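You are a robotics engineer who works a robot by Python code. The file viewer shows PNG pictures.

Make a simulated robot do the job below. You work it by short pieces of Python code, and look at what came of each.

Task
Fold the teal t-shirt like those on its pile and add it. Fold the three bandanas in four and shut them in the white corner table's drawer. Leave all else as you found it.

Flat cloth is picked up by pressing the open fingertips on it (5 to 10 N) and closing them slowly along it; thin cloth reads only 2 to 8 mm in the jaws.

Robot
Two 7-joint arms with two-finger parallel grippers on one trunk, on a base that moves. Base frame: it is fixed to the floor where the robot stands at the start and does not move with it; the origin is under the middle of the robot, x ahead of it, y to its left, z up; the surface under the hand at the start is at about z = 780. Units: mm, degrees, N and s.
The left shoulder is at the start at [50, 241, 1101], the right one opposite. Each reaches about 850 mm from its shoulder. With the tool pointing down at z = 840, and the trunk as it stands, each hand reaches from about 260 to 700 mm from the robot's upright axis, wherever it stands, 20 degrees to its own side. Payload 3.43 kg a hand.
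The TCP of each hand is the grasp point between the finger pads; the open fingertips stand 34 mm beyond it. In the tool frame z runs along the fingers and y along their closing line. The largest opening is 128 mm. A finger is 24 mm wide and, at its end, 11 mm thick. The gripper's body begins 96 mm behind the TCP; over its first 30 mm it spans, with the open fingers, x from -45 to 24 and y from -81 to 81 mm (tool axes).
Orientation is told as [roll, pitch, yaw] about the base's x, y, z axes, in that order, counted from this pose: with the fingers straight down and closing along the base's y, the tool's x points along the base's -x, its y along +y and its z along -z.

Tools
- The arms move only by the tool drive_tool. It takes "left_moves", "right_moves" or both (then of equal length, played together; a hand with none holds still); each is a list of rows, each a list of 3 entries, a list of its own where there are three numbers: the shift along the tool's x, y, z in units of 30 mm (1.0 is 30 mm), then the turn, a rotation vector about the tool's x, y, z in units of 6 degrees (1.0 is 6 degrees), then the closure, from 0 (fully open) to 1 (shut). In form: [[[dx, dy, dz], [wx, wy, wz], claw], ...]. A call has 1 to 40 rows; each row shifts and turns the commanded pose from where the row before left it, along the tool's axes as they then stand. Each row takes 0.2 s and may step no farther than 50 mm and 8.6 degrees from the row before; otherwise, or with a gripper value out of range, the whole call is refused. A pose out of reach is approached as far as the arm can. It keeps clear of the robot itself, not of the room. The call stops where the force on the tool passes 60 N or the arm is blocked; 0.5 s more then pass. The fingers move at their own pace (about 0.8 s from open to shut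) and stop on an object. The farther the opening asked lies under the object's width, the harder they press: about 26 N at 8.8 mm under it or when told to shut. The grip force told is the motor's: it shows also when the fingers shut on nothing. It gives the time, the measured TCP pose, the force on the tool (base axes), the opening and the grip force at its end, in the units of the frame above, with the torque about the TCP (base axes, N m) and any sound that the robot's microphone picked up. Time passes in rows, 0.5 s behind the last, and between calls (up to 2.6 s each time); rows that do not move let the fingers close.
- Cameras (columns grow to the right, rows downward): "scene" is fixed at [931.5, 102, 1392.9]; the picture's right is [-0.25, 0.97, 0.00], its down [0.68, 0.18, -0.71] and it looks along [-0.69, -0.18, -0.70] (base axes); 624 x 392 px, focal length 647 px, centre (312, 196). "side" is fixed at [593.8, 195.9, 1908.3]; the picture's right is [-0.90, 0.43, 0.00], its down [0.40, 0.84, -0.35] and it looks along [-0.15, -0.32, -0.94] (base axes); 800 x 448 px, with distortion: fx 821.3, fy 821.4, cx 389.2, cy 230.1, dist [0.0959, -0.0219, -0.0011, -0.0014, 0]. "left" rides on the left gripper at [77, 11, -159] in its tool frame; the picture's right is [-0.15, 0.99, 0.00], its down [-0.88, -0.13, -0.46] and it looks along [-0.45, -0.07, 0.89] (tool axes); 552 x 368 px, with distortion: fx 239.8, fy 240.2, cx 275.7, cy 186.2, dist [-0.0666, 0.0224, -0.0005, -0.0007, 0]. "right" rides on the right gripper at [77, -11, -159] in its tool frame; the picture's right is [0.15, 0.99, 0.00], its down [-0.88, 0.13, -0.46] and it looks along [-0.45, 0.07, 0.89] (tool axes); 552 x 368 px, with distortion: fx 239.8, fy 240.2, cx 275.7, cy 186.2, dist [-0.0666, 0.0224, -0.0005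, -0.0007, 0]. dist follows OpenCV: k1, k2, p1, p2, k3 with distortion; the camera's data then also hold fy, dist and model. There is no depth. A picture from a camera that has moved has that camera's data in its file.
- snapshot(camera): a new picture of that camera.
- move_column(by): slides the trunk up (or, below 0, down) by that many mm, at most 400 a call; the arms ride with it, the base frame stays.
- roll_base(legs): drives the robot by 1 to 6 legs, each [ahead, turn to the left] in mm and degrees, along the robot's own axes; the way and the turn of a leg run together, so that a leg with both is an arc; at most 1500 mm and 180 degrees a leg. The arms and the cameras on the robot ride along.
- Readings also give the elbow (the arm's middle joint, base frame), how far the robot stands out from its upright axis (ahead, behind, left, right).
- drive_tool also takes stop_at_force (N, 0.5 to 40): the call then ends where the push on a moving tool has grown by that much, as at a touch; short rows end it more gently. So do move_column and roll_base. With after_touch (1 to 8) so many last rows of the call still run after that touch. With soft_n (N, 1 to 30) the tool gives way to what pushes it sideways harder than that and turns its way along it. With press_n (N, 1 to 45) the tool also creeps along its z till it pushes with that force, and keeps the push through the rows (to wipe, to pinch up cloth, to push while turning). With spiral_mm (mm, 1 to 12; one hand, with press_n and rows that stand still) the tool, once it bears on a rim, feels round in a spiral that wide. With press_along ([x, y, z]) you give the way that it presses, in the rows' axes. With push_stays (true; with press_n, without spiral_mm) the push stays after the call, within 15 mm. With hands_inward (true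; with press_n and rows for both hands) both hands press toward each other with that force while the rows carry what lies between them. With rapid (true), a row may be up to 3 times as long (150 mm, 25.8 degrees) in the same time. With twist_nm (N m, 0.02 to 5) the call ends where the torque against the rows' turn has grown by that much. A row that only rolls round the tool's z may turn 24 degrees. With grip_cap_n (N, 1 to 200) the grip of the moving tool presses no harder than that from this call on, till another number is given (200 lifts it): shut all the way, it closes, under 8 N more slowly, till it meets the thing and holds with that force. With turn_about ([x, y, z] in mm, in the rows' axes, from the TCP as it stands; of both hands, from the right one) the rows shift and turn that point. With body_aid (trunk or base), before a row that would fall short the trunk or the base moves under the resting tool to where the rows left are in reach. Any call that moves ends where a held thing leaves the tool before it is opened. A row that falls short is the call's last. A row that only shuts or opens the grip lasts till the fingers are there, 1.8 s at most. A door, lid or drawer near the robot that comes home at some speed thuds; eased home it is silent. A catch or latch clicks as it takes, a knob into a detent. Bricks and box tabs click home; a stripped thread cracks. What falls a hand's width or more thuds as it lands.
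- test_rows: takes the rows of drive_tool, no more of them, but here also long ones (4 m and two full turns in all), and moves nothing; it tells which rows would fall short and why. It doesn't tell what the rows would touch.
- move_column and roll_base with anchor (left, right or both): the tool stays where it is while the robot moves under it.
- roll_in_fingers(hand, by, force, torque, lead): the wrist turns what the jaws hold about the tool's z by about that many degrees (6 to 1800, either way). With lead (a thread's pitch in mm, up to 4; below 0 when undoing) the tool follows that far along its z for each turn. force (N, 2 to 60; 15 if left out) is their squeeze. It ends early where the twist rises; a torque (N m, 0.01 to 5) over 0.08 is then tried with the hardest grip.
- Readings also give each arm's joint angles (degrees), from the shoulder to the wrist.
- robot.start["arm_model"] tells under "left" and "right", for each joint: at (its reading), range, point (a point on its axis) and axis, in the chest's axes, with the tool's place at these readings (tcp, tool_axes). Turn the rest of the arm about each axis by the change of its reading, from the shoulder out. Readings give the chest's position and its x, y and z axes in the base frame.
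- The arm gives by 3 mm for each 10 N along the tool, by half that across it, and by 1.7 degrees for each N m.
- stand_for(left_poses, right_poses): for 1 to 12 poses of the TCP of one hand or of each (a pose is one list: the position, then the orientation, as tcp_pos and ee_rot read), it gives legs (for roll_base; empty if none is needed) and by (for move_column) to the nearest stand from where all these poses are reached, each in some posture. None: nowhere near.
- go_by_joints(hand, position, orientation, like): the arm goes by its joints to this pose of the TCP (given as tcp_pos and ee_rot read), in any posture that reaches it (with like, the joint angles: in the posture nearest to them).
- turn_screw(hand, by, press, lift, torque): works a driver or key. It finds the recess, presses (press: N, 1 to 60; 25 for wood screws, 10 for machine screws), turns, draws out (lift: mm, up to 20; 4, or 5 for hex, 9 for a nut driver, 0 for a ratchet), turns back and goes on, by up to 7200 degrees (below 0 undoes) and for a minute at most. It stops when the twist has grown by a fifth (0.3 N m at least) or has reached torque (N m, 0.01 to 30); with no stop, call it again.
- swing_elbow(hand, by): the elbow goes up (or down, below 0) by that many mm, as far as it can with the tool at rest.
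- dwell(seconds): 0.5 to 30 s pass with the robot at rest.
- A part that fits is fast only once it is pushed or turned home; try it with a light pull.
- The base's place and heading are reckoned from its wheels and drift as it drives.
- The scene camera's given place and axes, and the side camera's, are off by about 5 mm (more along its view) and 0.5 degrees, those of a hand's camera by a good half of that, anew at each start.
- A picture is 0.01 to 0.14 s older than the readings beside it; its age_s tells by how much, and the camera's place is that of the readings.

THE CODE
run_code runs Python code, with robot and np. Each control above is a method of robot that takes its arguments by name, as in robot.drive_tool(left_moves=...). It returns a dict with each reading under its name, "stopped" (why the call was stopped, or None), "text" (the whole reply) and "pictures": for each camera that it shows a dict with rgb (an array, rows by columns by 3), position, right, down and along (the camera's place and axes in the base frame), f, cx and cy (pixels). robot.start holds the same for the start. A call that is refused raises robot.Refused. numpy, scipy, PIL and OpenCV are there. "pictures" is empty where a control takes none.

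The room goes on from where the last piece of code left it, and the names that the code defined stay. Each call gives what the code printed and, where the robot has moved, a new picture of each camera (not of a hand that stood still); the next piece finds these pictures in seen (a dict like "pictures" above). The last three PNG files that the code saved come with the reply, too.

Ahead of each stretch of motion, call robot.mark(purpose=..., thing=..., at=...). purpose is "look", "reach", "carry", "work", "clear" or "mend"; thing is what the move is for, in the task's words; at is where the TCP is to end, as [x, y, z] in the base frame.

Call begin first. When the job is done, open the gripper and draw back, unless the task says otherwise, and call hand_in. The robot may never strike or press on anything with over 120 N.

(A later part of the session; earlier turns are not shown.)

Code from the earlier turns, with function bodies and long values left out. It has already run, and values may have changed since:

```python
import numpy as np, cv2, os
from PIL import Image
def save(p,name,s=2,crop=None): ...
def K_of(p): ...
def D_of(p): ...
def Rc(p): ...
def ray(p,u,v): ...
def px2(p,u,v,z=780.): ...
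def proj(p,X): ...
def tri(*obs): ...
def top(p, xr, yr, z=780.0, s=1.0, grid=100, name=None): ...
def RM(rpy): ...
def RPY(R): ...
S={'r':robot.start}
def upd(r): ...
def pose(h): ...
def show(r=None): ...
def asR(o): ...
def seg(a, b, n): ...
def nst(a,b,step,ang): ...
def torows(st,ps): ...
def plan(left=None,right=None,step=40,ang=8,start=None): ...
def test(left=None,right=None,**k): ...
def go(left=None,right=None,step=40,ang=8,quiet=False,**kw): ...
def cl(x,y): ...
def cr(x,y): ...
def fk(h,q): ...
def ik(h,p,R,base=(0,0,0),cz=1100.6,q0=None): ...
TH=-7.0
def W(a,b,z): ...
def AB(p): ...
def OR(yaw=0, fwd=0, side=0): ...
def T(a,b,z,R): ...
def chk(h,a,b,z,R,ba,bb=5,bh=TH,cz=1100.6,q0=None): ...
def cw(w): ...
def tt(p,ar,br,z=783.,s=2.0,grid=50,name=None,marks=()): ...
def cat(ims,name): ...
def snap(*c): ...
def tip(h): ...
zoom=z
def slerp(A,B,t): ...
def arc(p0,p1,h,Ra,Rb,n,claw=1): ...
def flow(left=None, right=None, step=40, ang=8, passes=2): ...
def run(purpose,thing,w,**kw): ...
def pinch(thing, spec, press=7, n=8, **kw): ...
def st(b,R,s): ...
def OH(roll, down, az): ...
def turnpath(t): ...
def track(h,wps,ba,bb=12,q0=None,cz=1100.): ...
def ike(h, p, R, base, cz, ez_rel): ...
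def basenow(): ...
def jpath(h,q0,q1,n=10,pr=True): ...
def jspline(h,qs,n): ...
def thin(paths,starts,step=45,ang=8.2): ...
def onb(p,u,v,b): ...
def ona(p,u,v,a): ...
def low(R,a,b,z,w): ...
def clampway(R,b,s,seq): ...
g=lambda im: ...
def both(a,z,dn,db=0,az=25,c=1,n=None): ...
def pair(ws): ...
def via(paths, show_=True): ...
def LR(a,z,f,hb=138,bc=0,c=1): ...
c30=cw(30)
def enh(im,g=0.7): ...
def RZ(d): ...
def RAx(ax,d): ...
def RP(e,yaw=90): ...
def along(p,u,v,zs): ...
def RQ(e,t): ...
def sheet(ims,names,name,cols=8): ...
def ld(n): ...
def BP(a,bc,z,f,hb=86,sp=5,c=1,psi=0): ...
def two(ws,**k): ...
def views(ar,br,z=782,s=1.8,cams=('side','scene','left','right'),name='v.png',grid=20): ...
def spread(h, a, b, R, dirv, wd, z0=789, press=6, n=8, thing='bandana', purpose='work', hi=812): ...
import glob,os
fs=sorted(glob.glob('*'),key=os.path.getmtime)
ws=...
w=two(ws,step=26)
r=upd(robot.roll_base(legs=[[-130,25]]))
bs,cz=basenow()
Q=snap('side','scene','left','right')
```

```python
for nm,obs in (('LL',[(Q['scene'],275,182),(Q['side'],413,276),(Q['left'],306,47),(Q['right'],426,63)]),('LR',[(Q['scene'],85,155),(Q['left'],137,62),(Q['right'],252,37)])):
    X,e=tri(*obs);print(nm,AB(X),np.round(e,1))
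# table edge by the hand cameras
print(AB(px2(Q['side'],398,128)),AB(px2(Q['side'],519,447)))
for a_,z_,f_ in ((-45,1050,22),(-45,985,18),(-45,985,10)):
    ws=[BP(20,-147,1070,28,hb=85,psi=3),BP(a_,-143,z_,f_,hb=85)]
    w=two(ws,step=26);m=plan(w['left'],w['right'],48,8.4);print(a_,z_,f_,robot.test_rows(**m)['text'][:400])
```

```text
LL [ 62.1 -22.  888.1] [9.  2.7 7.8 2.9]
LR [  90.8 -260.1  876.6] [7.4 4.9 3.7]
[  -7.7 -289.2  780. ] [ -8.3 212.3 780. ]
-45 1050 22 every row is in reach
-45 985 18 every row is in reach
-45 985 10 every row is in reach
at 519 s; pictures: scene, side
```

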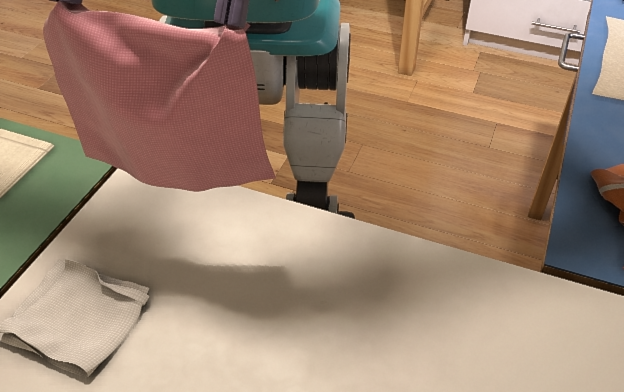

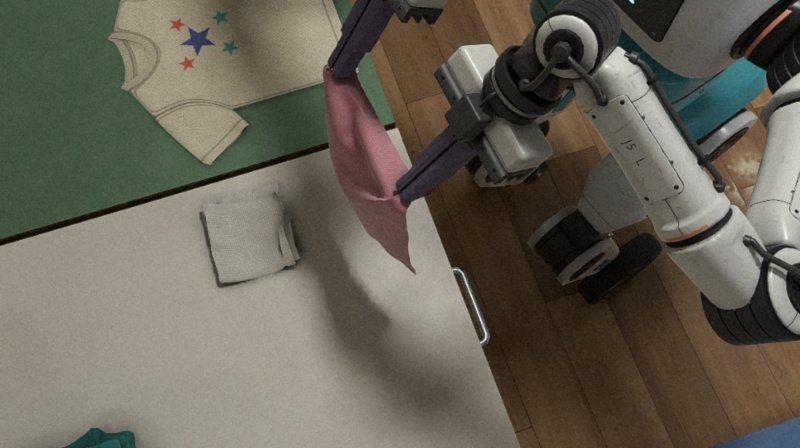

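```python
Q=snap('side','scene','left','right')
cat([zoom(Q['side'],(300,40,480,310),3),zoom(Q['scene'],(20,0,320,220),3)],'s3.png')
cat([zoom(Q['left'],(60,20,340,200),3),zoom(Q['right'],(220,20,500,200),3)],'s4.png')
```

```text
at 519 s; pictures: s3.png, s4.png
```

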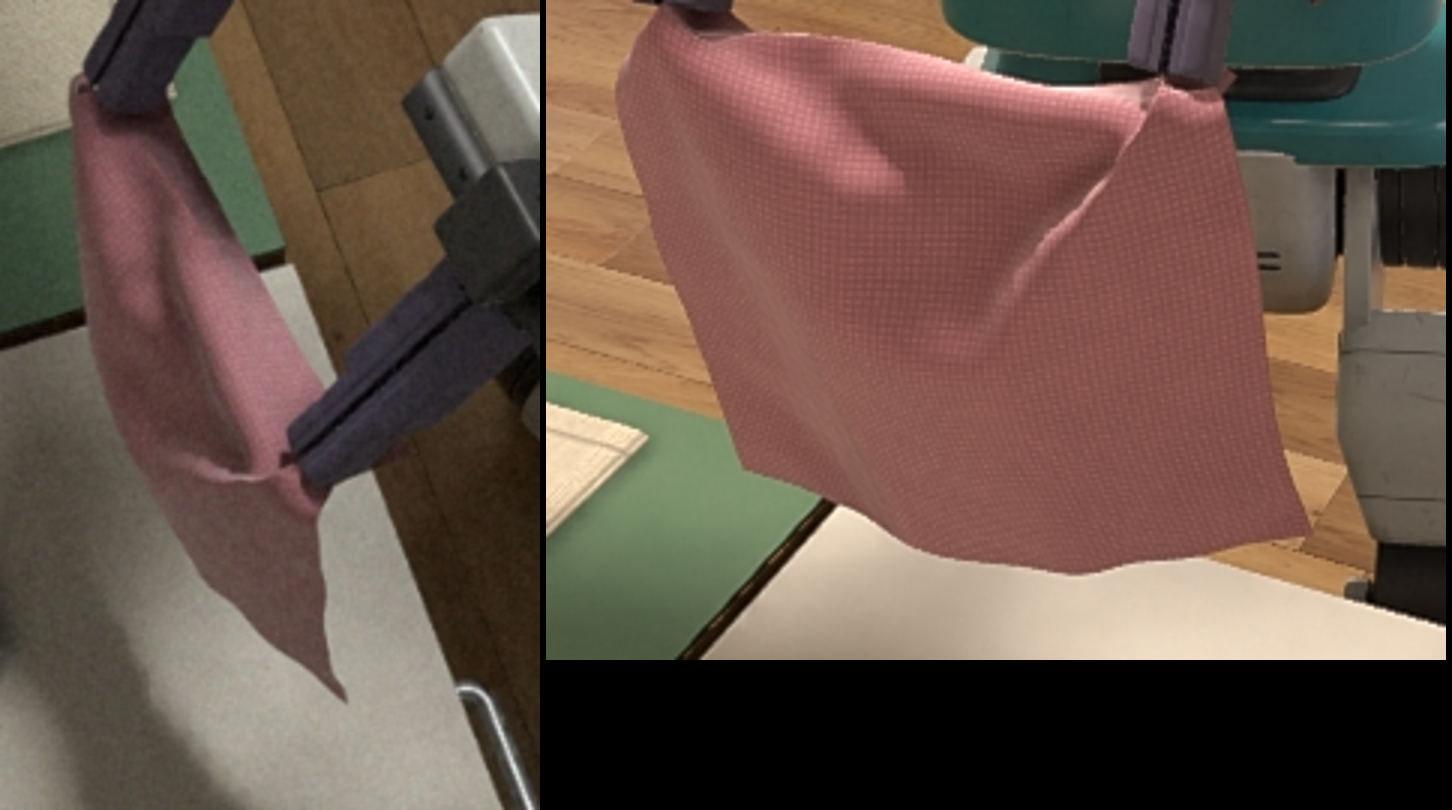

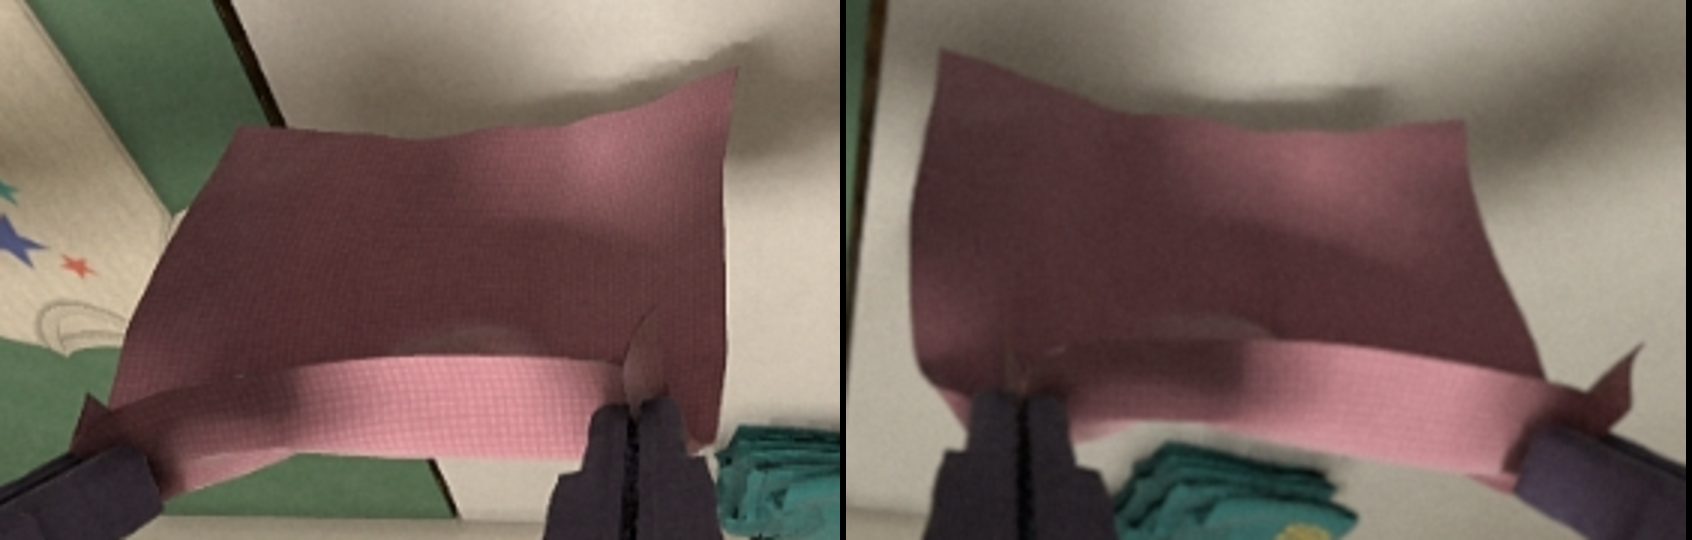

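```python
ws=[BP(10,-147,1062,27,hb=86,psi=2),BP(-48,-146,1020,20,hb=86),BP(-52,-146,958,18,hb=86)]
r=run('carry','pink bandana',two(ws,step=18))
```

```text
t 522.7 stopped: None base [-54.0, -284.1, 9.8] chest [-56.1, -286.5, 1101.5]
  left [299.9, -99.1, 991.1] [-5.4, -17.9, -5.1] F [-1.2, -0.2, 0.4] w 1.9 gf 25.4 q [93.4, 45.2, -68.7, 128.4, 92.1, -95.4, 67.6] el [145.0, 203.0, 1123.0]
  right [278.5, -275.6, 990.1] [5.2, -17.9, -8.6] F [-1.2, -0.5, 0.7] w 1.9 gf 21.2 q [114.1, 21.7, -86.1, 127.2, 97.8, -92.2, 123.3] el [316.0, -565.0, 1223.0]
  > left joints allow a turn about the tool's z of: [240.0, -100.0]
  > right joints allow a turn about the tool's z of: [50.0, -290.0]
  > stops so far: 1
tips [-52.2 -59.5 958.9] [ -51.9 -231.7  957.9]
at 523 s; pictures: scene, right, left, side
```

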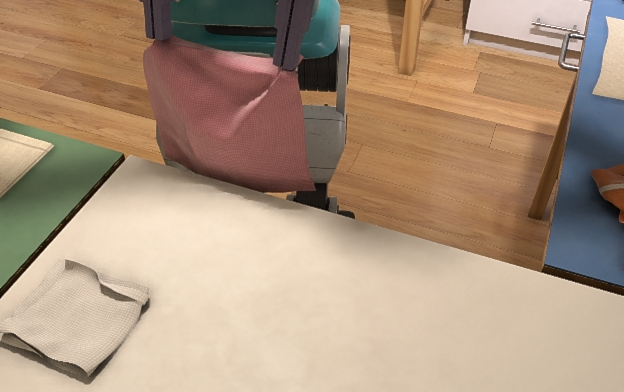

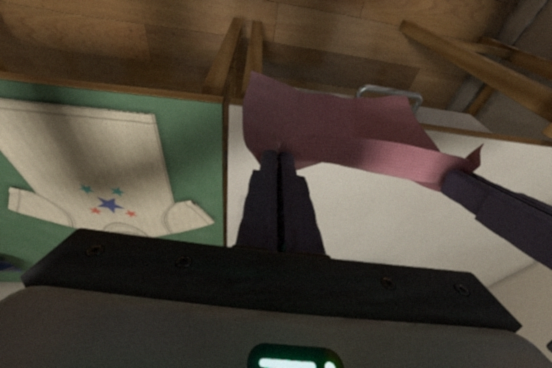

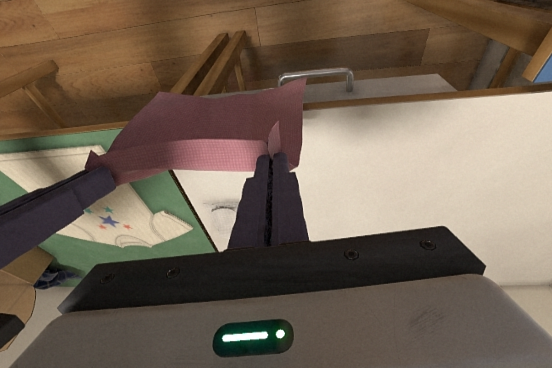

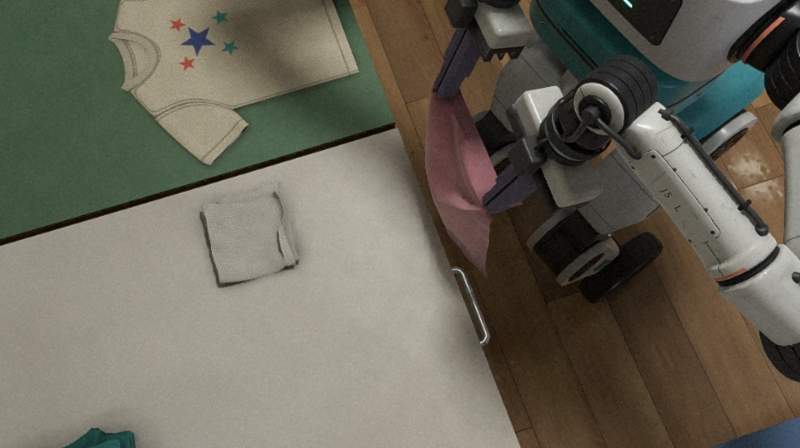

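```python
ws=[BP(0,-146,935,20,hb=86),BP(70,-146,905,23,hb=86),BP(130,-146,865,25,hb=86),BP(168,-146,832,26,hb=86)]
r=run('carry','pink bandana',two(ws,step=16))
Q=snap('side','scene','left','right')
views((-60,330),(-320,40),z=782,s=1.25,name='s1.png',grid=50)
```

```text
t 526.9 stopped: None base [-54.0, -284.1, 9.8] chest [-56.2, -286.5, 1101.1]
  left [513.8, -126.7, 862.2] [-5.7, -26.1, -4.9] F [0.6, -1.1, -0.7] w 1.9 gf 25.7 q [80.7, 26.6, -82.0, 88.5, 66.4, -71.5, 47.1] el [210.0, 127.0, 1058.0]
  right [492.7, -302.7, 863.3] [5.4, -26.0, -9.3] F [-0.4, 0.0, -0.2] w 1.9 gf 21.5 q [97.4, 28.6, -103.9, 103.0, 67.1, -75.3, 97.2] el [332.0, -598.0, 1133.0]
  > left joints allow a turn about the tool's z of: [220.0, -170.0]
  > right joints allow a turn about the tool's z of: [80.0, -270.0]
  > stops so far: 1
tips [168.  -60.8 831.8] [ 168.5 -232.6  832.9]
at 527 s; pictures: scene, right, left, side, s1.png
```

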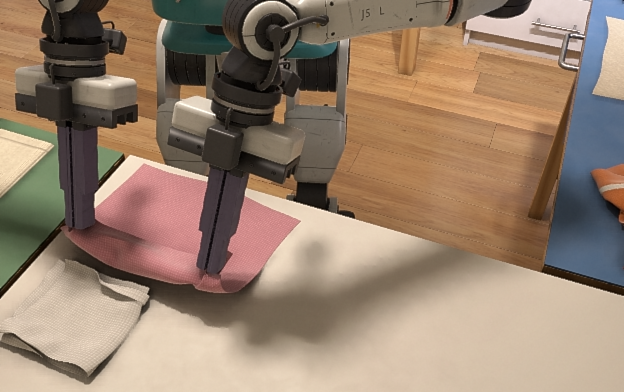

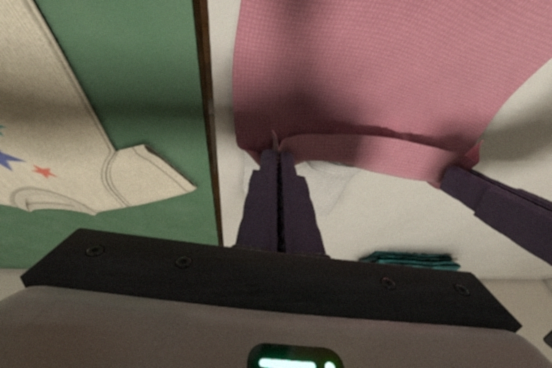

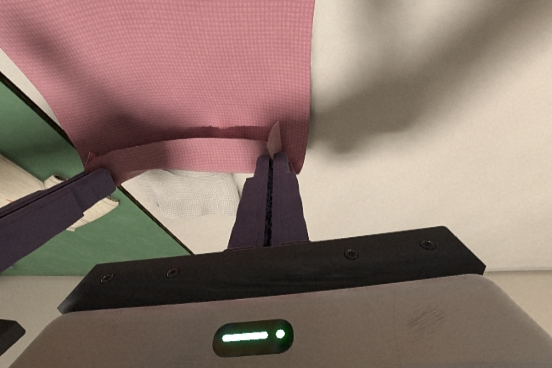

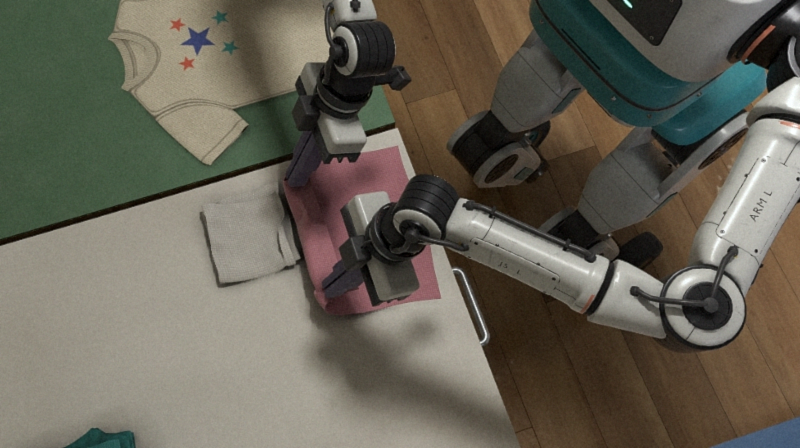

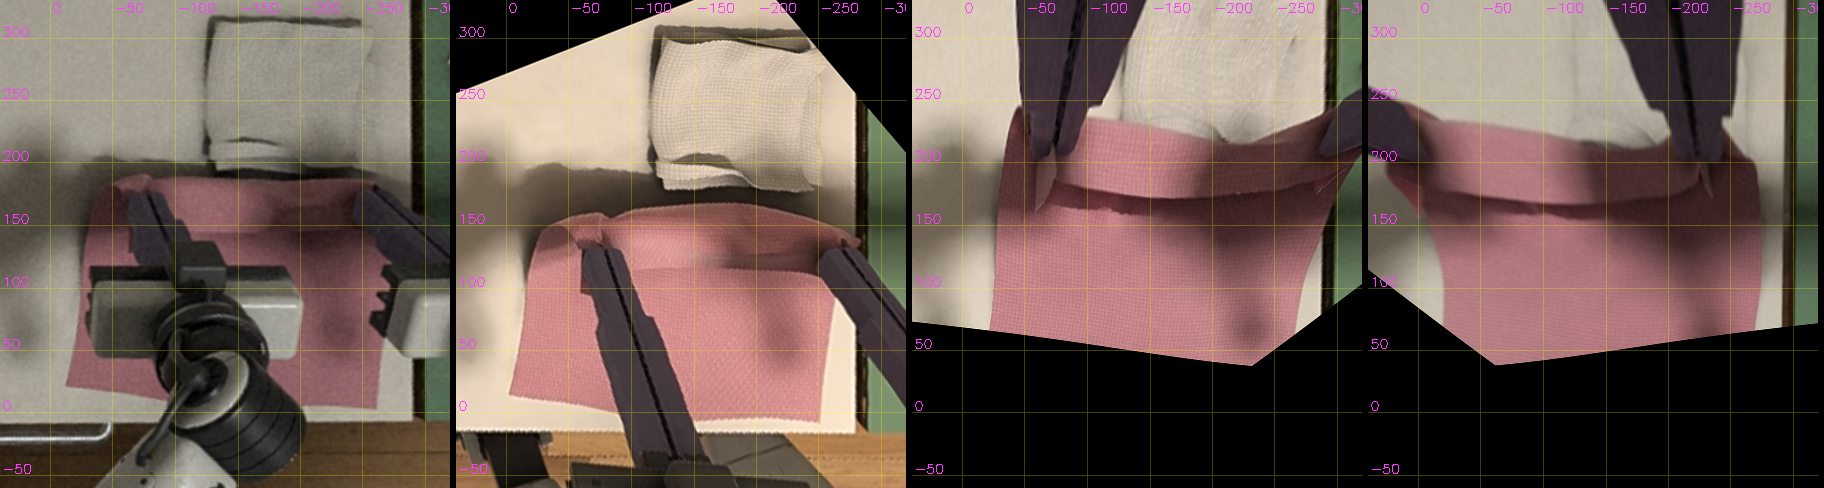

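```python
e0=12
ws=[BP(e0+133,-144,872,25,hb=86,psi=-2),BP(e0+83,-141,880,22,hb=86,psi=-3),BP(e0+40,-139,843,19,hb=86,psi=-4),BP(e0+24,-138,803,17,hb=86,psi=-4)]
r=run('work','pink bandana',two(ws,step=16))
Q=snap('side','scene','left','right')
views((-40,220),(-300,30),z=784,s=1.45,name='s2.png',grid=20)
```

```text
t 530.1 stopped: None base [-54.0, -284.1, 9.8] chest [-56.1, -286.5, 1100.2]
  left [395.1, -103.3, 836.0] [-5.2, -16.7, -9.3] F [-0.3, -0.8, -1.8] w 1.9 gf 25.8 q [78.0, 39.1, -82.8, 110.0, 71.3, -78.2, 51.0] el [166.0, 179.0, 1050.0]
  right [361.0, -276.5, 835.2] [5.4, -17.0, -12.6] F [-0.4, -1.5, 0.7] w 1.9 gf 21.8 q [95.4, 23.9, -103.3, 118.2, 71.3, -81.0, 118.7] el [339.0, -573.0, 1123.0]
  > left joints allow a turn about the tool's z of: [220.0, -140.0]
  > right joints allow a turn about the tool's z of: [70.0, -290.0]
  > stops so far: 1
tips [ 41.9 -52.7 803.6] [  29.8 -223.1  802.8]
at 530 s; pictures: scene, right, left, side, s2.png
```

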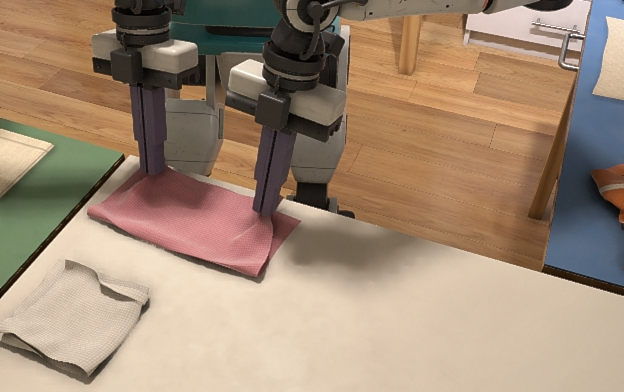

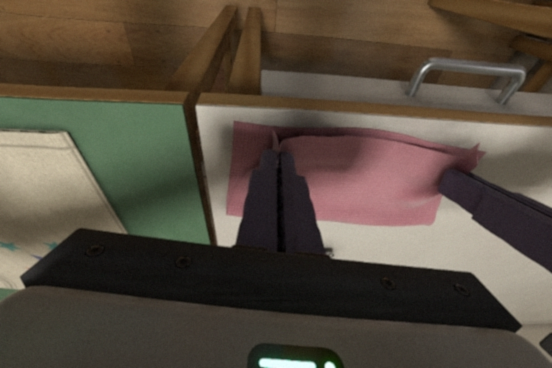

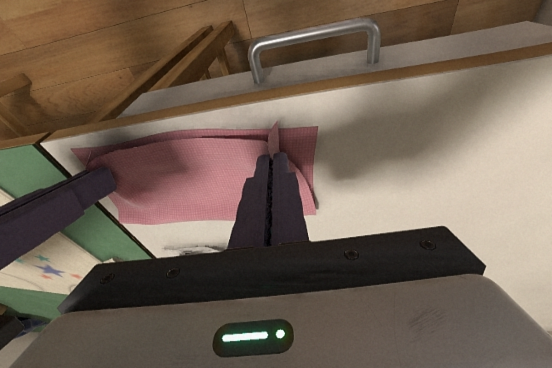

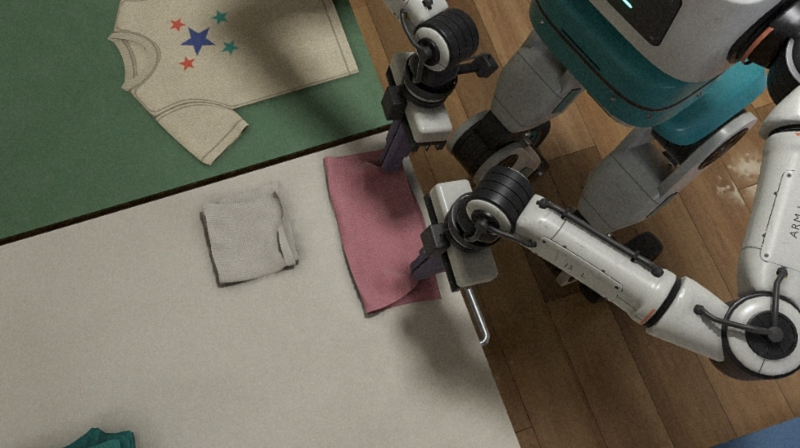

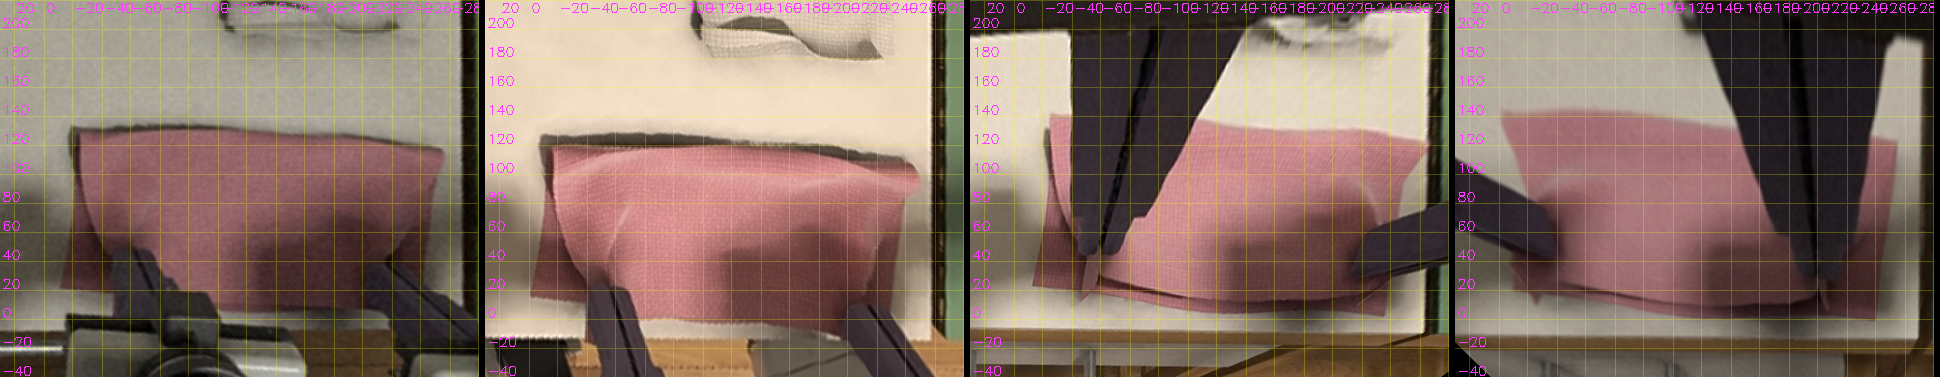

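```python
ws=[BP(e0+21,-138,786.5,17,hb=86,psi=-4)]
w=two(ws,step=8,passes=0)
a1=BP(e0+21,-138,785.5,17,hb=102,psi=-4,c=cw(32),sp=3)
w['left']+= [(*a1[0],6),(None,None,None,1)];w['right']+=[(*a1[1],6),(None,None,None,1)]
r=run('work','pink bandana',w)
Q=snap('side','scene','left','right')
views((-40,220),(-300,30),z=784,s=1.45,name='s3.png',grid=20)
```

```text
t 532.2 stopped: None base [-54.0, -284.1, 9.8] chest [-56.2, -286.9, 1100.2]
  left [394.8, -88.5, 818.6] [-3.0, -16.8, -10.1] F [1.0, -0.8, 0.3] w 32.0 gf 0.1 q [76.4, 40.4, -84.1, 110.0, 68.5, -77.5, 49.8] el [160.0, 184.0, 1044.0]
  right [354.9, -292.2, 818.6] [3.5, -16.9, -12.0] F [-0.2, 1.4, -0.2] w 31.4 gf 0.0 q [93.9, 25.1, -105.1, 119.7, 69.6, -81.5, 119.1] el [338.0, -579.0, 1115.0]
  > left joints allow a turn about the tool's z of: [230.0, -150.0]
  > right joints allow a turn about the tool's z of: [70.0, -300.0]
  > stops so far: 1
tips [ 39.9 -36.9 786.1] [  25.5 -240.4  786.1]
at 532 s; pictures: scene, right, left, side, s3.png
```

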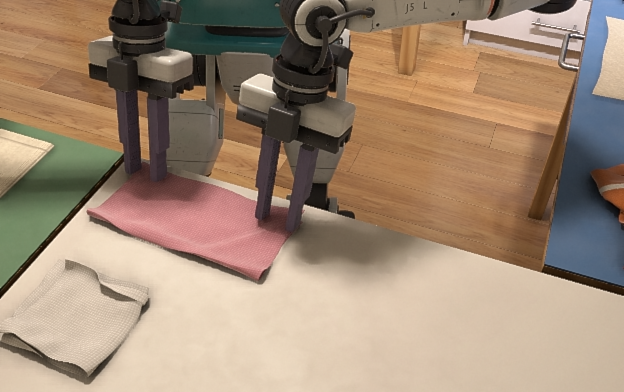

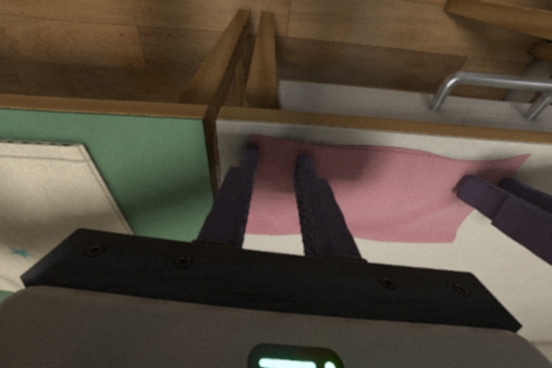

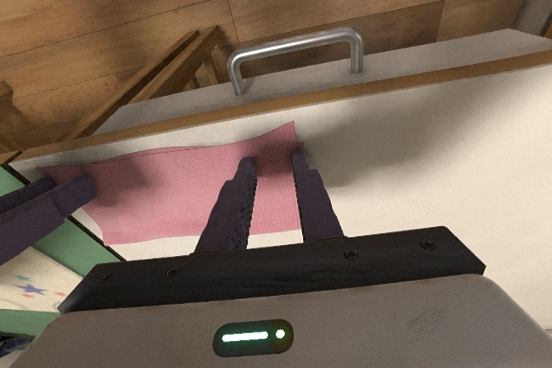

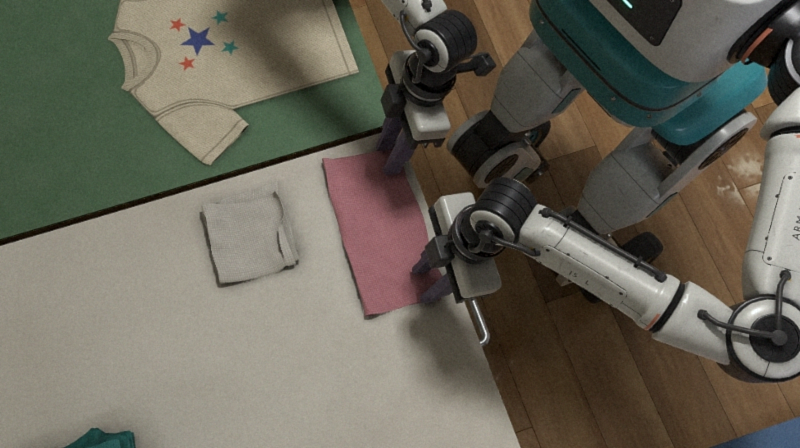

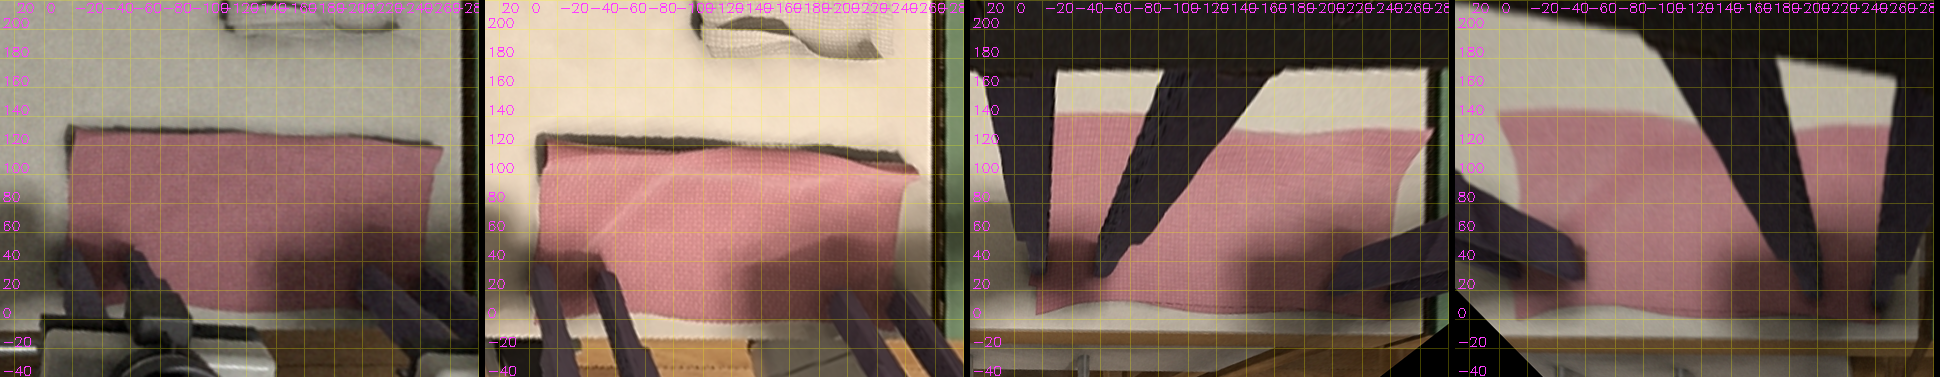

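```python
sc=Q['scene']
for nm,(u,v) in dict(blueleg=(538,218),leg2=(408,72),cab1=(467,44),cab2=(565,62)).items(): print(nm,AB(px2(sc,u,v,0)))
for u,v in ((611,16),(594,95),(623,100),(546,266),(594,0)): print((u,v),AB(px2(sc,u,v,781)))
print(S['r']['stands out'])
L=Q['left'];print(AB(px2(L,220,25,0)))
print(sorted(os.listdir('pics'))[-12:])
cat([zoom(sc,(380,0,624,300),3),zoom(Q['side'],(400,0,800,448),2)],'s1.png')
```

```text
blueleg [-923.4  363.1    0. ]
leg2 [-1518.  -197.     0.]
cab1 [-1795.2   -29.9     0. ]
cab2 [-1805.2   349.      0. ]
(611, 16) [-680.4  340.1  781. ]
(594, 95) [-410.   329.7  781. ]
(623, 100) [-412.9  373.4  781. ]
(546, 266) [-25.1 302.6 781. ]
(594, 0) [-732.4  305.9  781. ]
[510.0, 280.0, 490.0, 420.0]
[  28.4 -234.     0. ]
['796_left.json', '796_left.png', '797_right.json', '797_right.png', '798_left.json', '798_left.png', '798_right.json', '798_right.png', '798_scene.json', '798_scene.png', '798_side.json', '798_side.png']
at 532 s; pictures: s1.png
```

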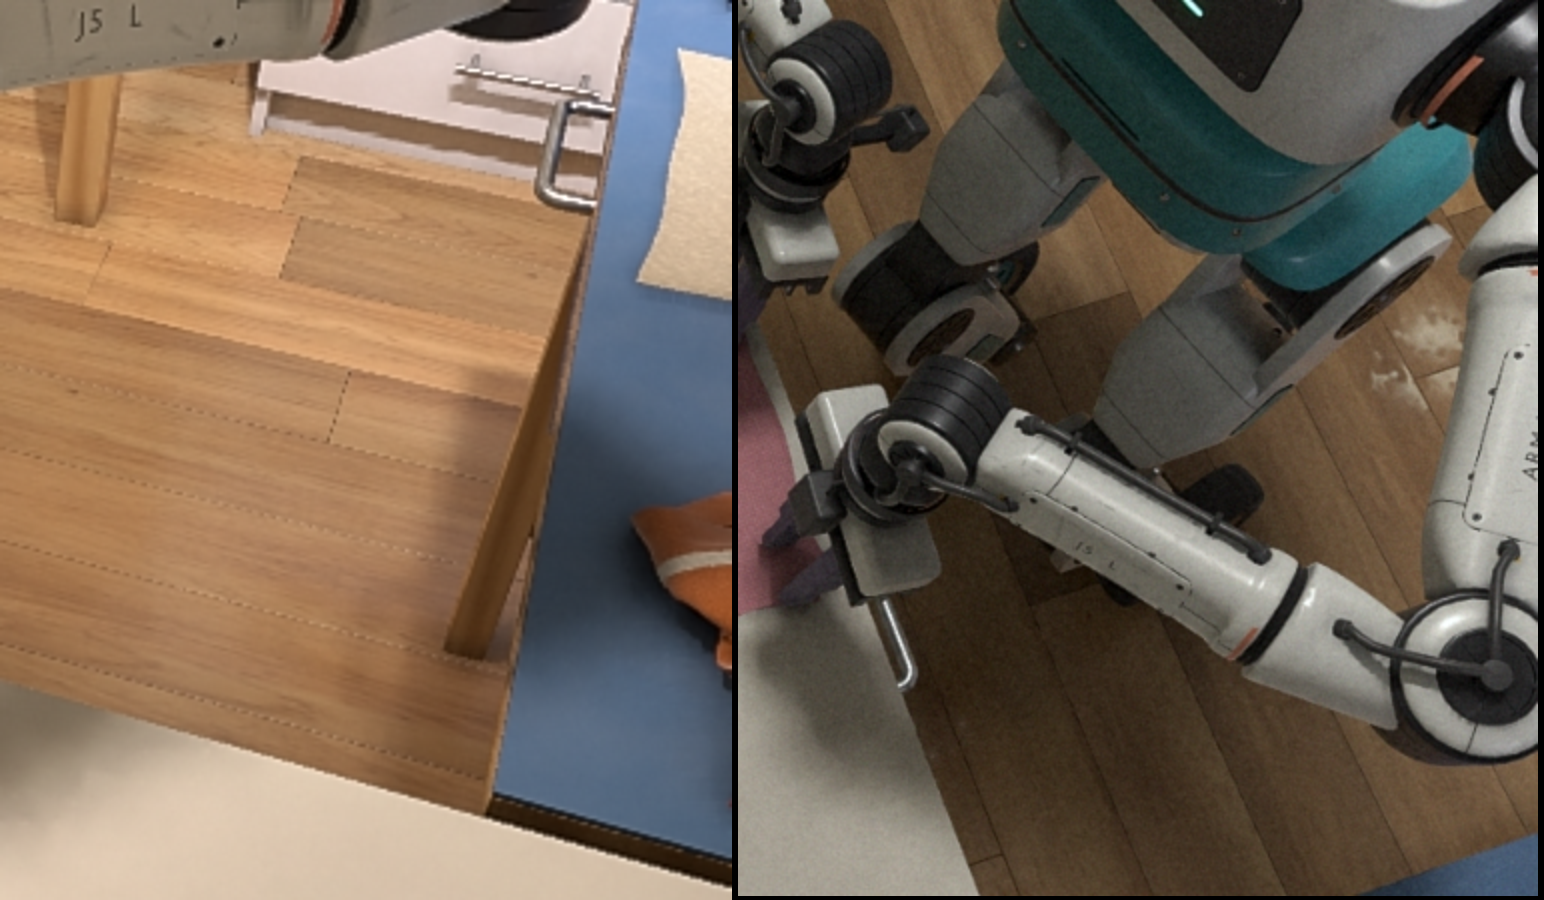

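```python
ws=[BP(e0+18,-140,830,15,hb=103,psi=-2,c=c30,sp=2),BP(-25,-176,900,12,hb=112,psi=8,c=c30,sp=0)]
r=run('clear','pink bandana',two(ws,step=28))
if r and not r['stopped']:
    robot.mark(purpose='reach',thing='cream bandana',at=[float(v) for v in W(-425,352,934)])
    r=upd(robot.roll_base(legs=[[-40,95],[310,-14]]));show(r);print(tip('left'),tip('right'))
    bs,cz=basenow();print(AB(np.array([bs[0],bs[1],0])),bs[2]-TH,cz)
    Q=snap('side','scene','left','right')
    views((-760,-320),(270,660),z=782,s=1.15,name='s2.png',grid=50)
```

```text
t 533.8 stopped: None base [-54.0, -284.1, 9.8] chest [-56.0, -286.3, 1101.4]
  left [313.5, -108.7, 932.7] [0.1, -12.4, 0.7] F [-1.2, 0.7, -0.5] w 28.8 gf 0.1 q [89.2, 37.0, -76.5, 123.5, 84.5, -98.5, 75.9] el [179.0, 172.0, 1103.0]
  right [317.8, -333.3, 933.3] [-0.5, -11.9, 1.0] F [0.4, 0.7, -2.5] w 31.4 gf 0.1 q [106.7, 34.6, -93.3, 127.7, 93.2, -89.4, 101.5] el [313.0, -630.0, 1177.0]
  > left joints allow a turn about the tool's z of: [240.0, -100.0]
  > right joints allow a turn about the tool's z of: [70.0, -270.0]
  > stops so far: 1
tips [-40.8 -63.5 899.5] [  -9.4 -286.2  900. ]
t 540.1 stopped: None base [-109.1, -10.6, 90.4] chest [-112.4, -8.1, 1101.5]
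  left [-227.6, 385.2, 932.2] [0.1, -12.3, 81.8] F [1.0, -0.5, -0.2] w 28.8 gf 0.1 q [89.1, 36.8, -76.5, 123.3, 84.4, -98.6, 76.3] el [-526.0, 298.0, 1102.0]
  right [-6.0, 353.3, 932.9] [-0.5, -11.8, 81.7] F [0.6, -0.4, 0.1] w 31.4 gf 0.0 q [106.6, 34.5, -93.3, 127.6, 93.1, -89.4, 101.5] el [285.0, 301.0, 1177.0]
  > stops so far: 1
[-645.2  367.   899. ] [-421.   362.   899.6]
[-483.   -16.6    0. ] 97.4 1101.5
at 540 s; pictures: scene, right, left, side, s2.png
```

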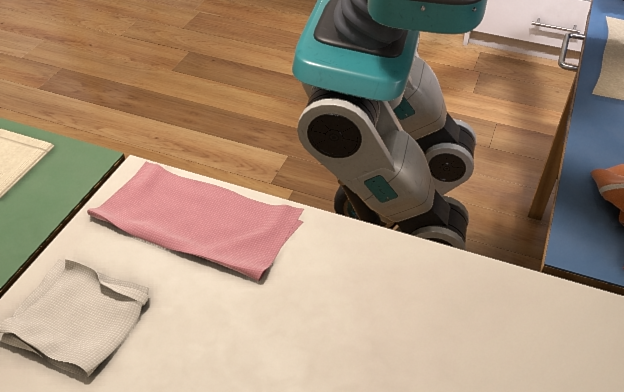

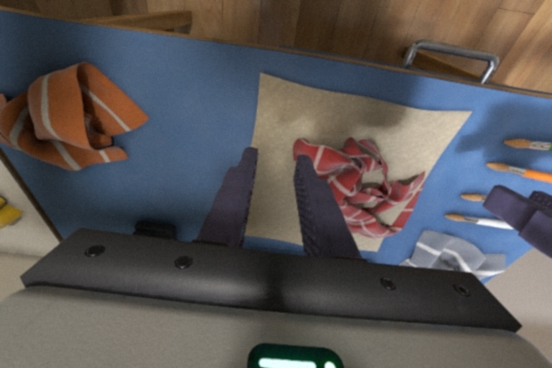

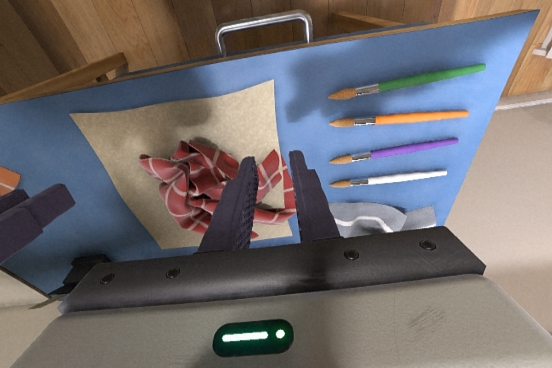

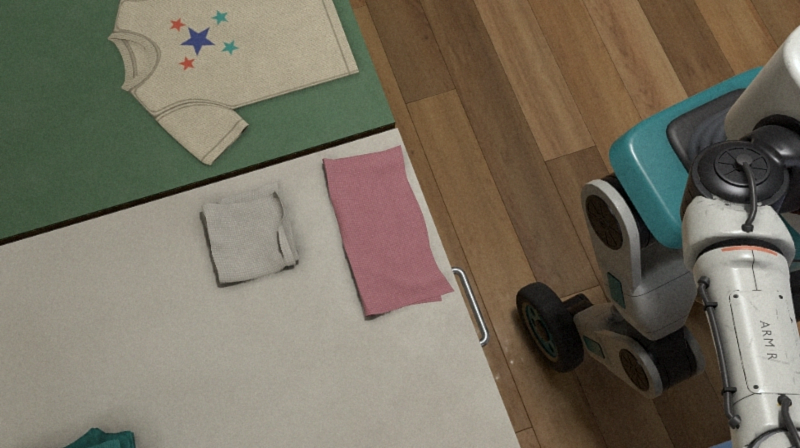

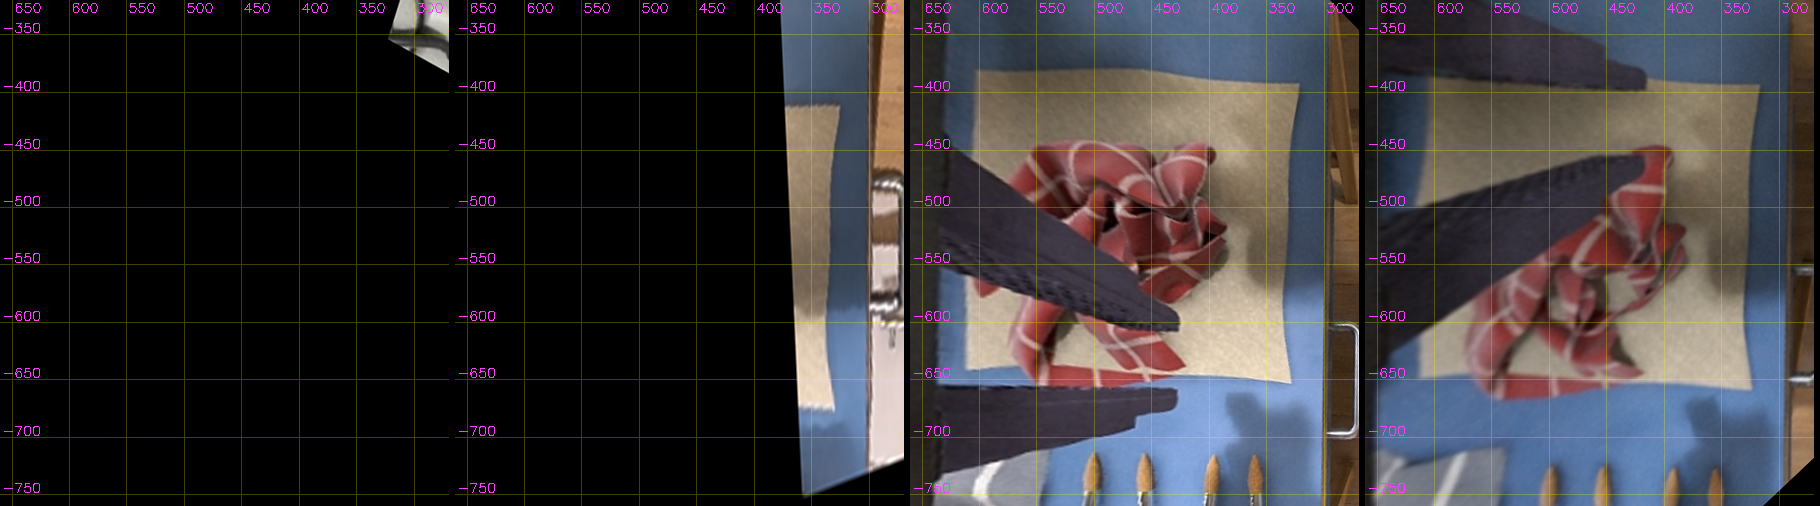

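```python
Image.fromarray(zoom(Q['left'],(50,60,330,270),5)).save('s3.png')
Image.fromarray(zoom(Q['right'],(230,50,520,290),5)).save('s4.png')
```

```text
at 540 s; pictures: s3.png, s4.png
```

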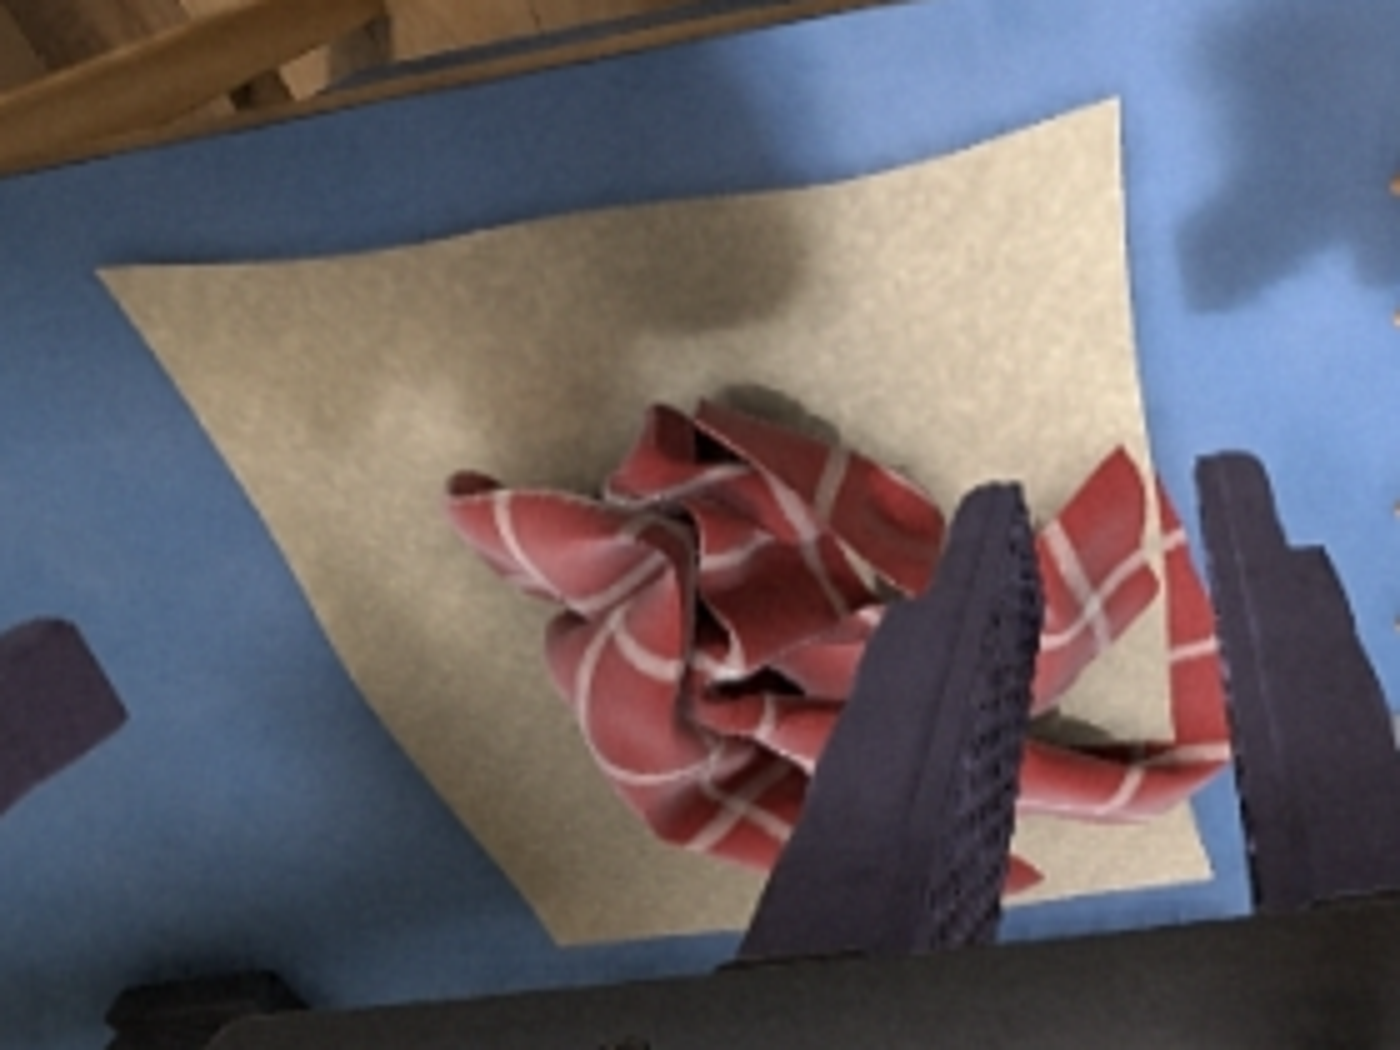

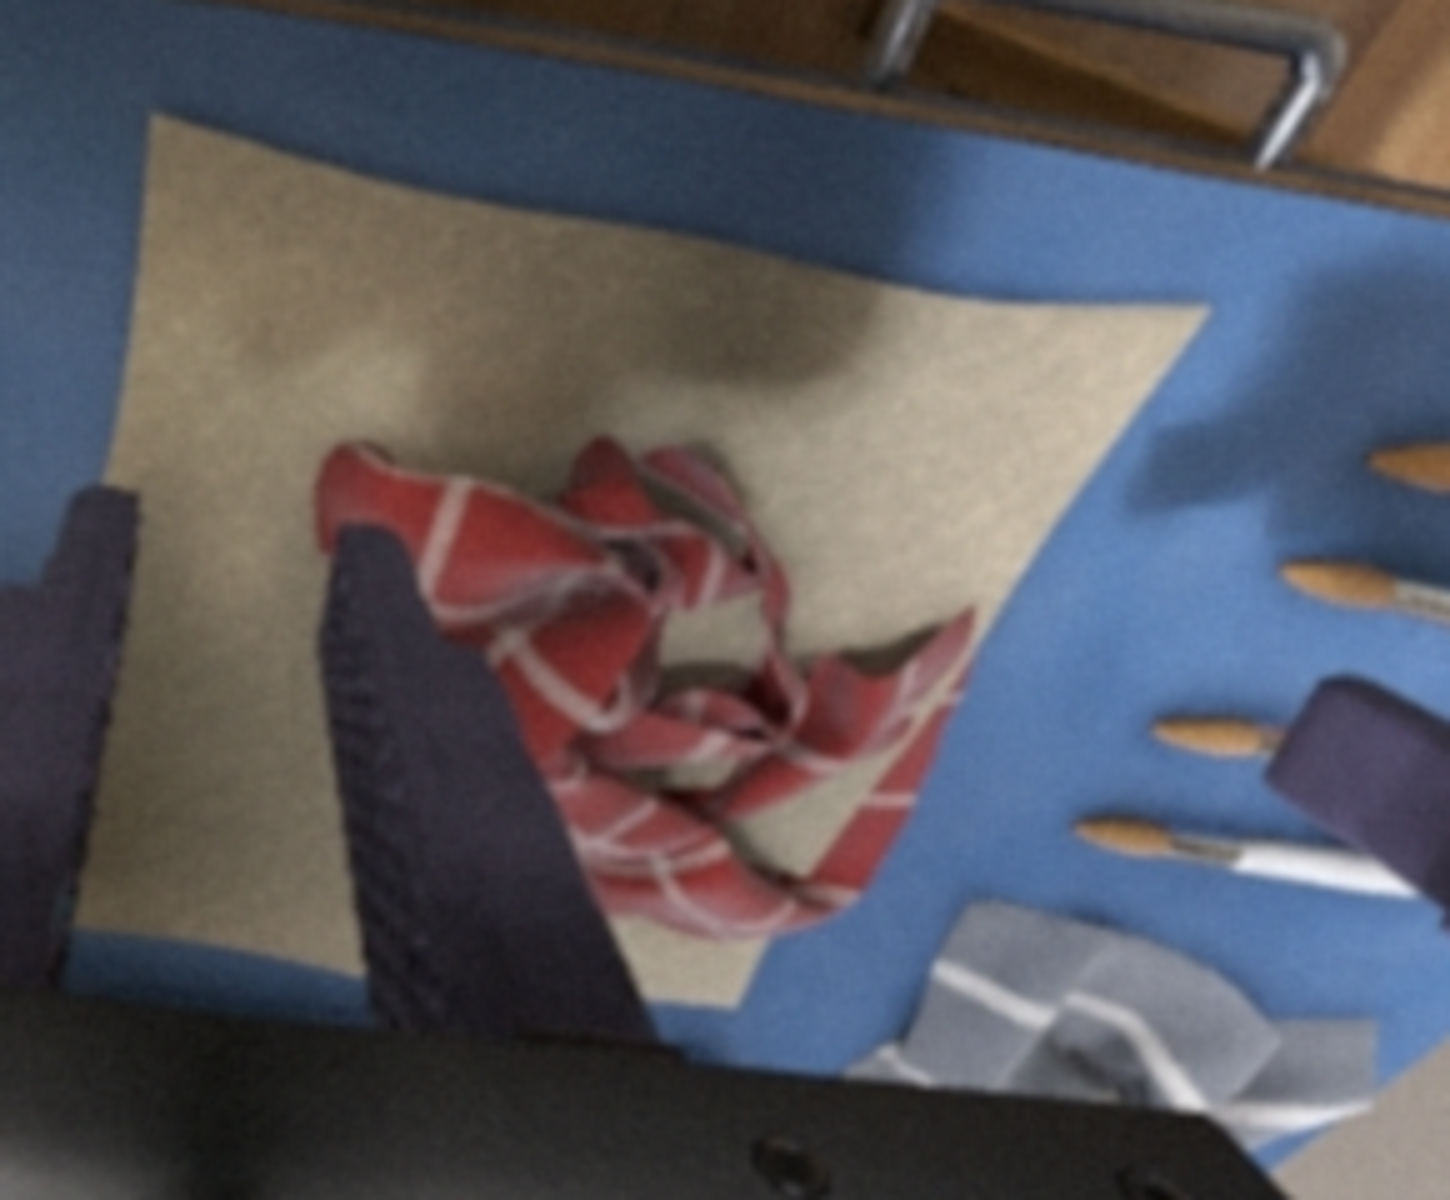

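View /tmp

```text
4.0K	/tmp
```

```python
Qb=dict(Q)
L,Rr=Q['left'],Q['right']
def z2(u,v,o,s=5): return (o[0]+u/s-0.5+0.5/s,o[1]+v/s-0.5+0.5/s)
oL,oR=(50,60),(230,50)
for nm,pl,pr in (('nearR',(97,270),(152,113)),('nearL',(1118,96),(1212,306)),('farL',(1212,877),(738,1008)),('red corner',(1122,446),(974,606)),('red knob',(470,478),(350,450)),('red peak',(660,406),(602,438))):
    X,e=tri((L,*z2(*pl,oL)),(Rr,*z2(*pr,oR)));print(nm,AB(X),np.round(e,1),'| on 782:',AB(px2(L,*z2(*pl,oL),782)),AB(px2(Rr,*z2(*pr,oR),782)))
print(AB(px2(L,*z2(560,944,oL),782)))
cat([tt(Q[c],(-700,-350),(290,640),782,2.6,grid=20) for c in ('left','right')],'s1.png')
```

```text
nearR [-393.5  319.5  782. ] [2.5 2.5] | on 782: [-392.9  322.1  782. ] [-393.5  317.   782. ]
nearL [-653.2  324.3  789.3] [2.5 2.5] | on 782: [-653.   328.8  782. ] [-658.7  323.6  782. ]
farL [-641.5  599.5  791.7] [0.4 0.4] | on 782: [-640.9  610.8  782. ] [-649.6  612.3  782. ]
red corner [-639.   414.9  789.5] [1.3 1.3] | on 782: [-638.4  420.8  782. ] [-644.4  417.8  782. ]
red knob [-453.8  397.4  779. ] [0.7 0.7] | on 782: [-455.7  396.7  782. ] [-453.4  395.1  782. ]
red peak [-518.8  383.   783.5] [1.7 1.7] | on 782: [-517.7  385.5  782. ] [-519.1  381.8  782. ]
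[-381.9  601.8  782. ]
at 540 s; pictures: s1.png
```

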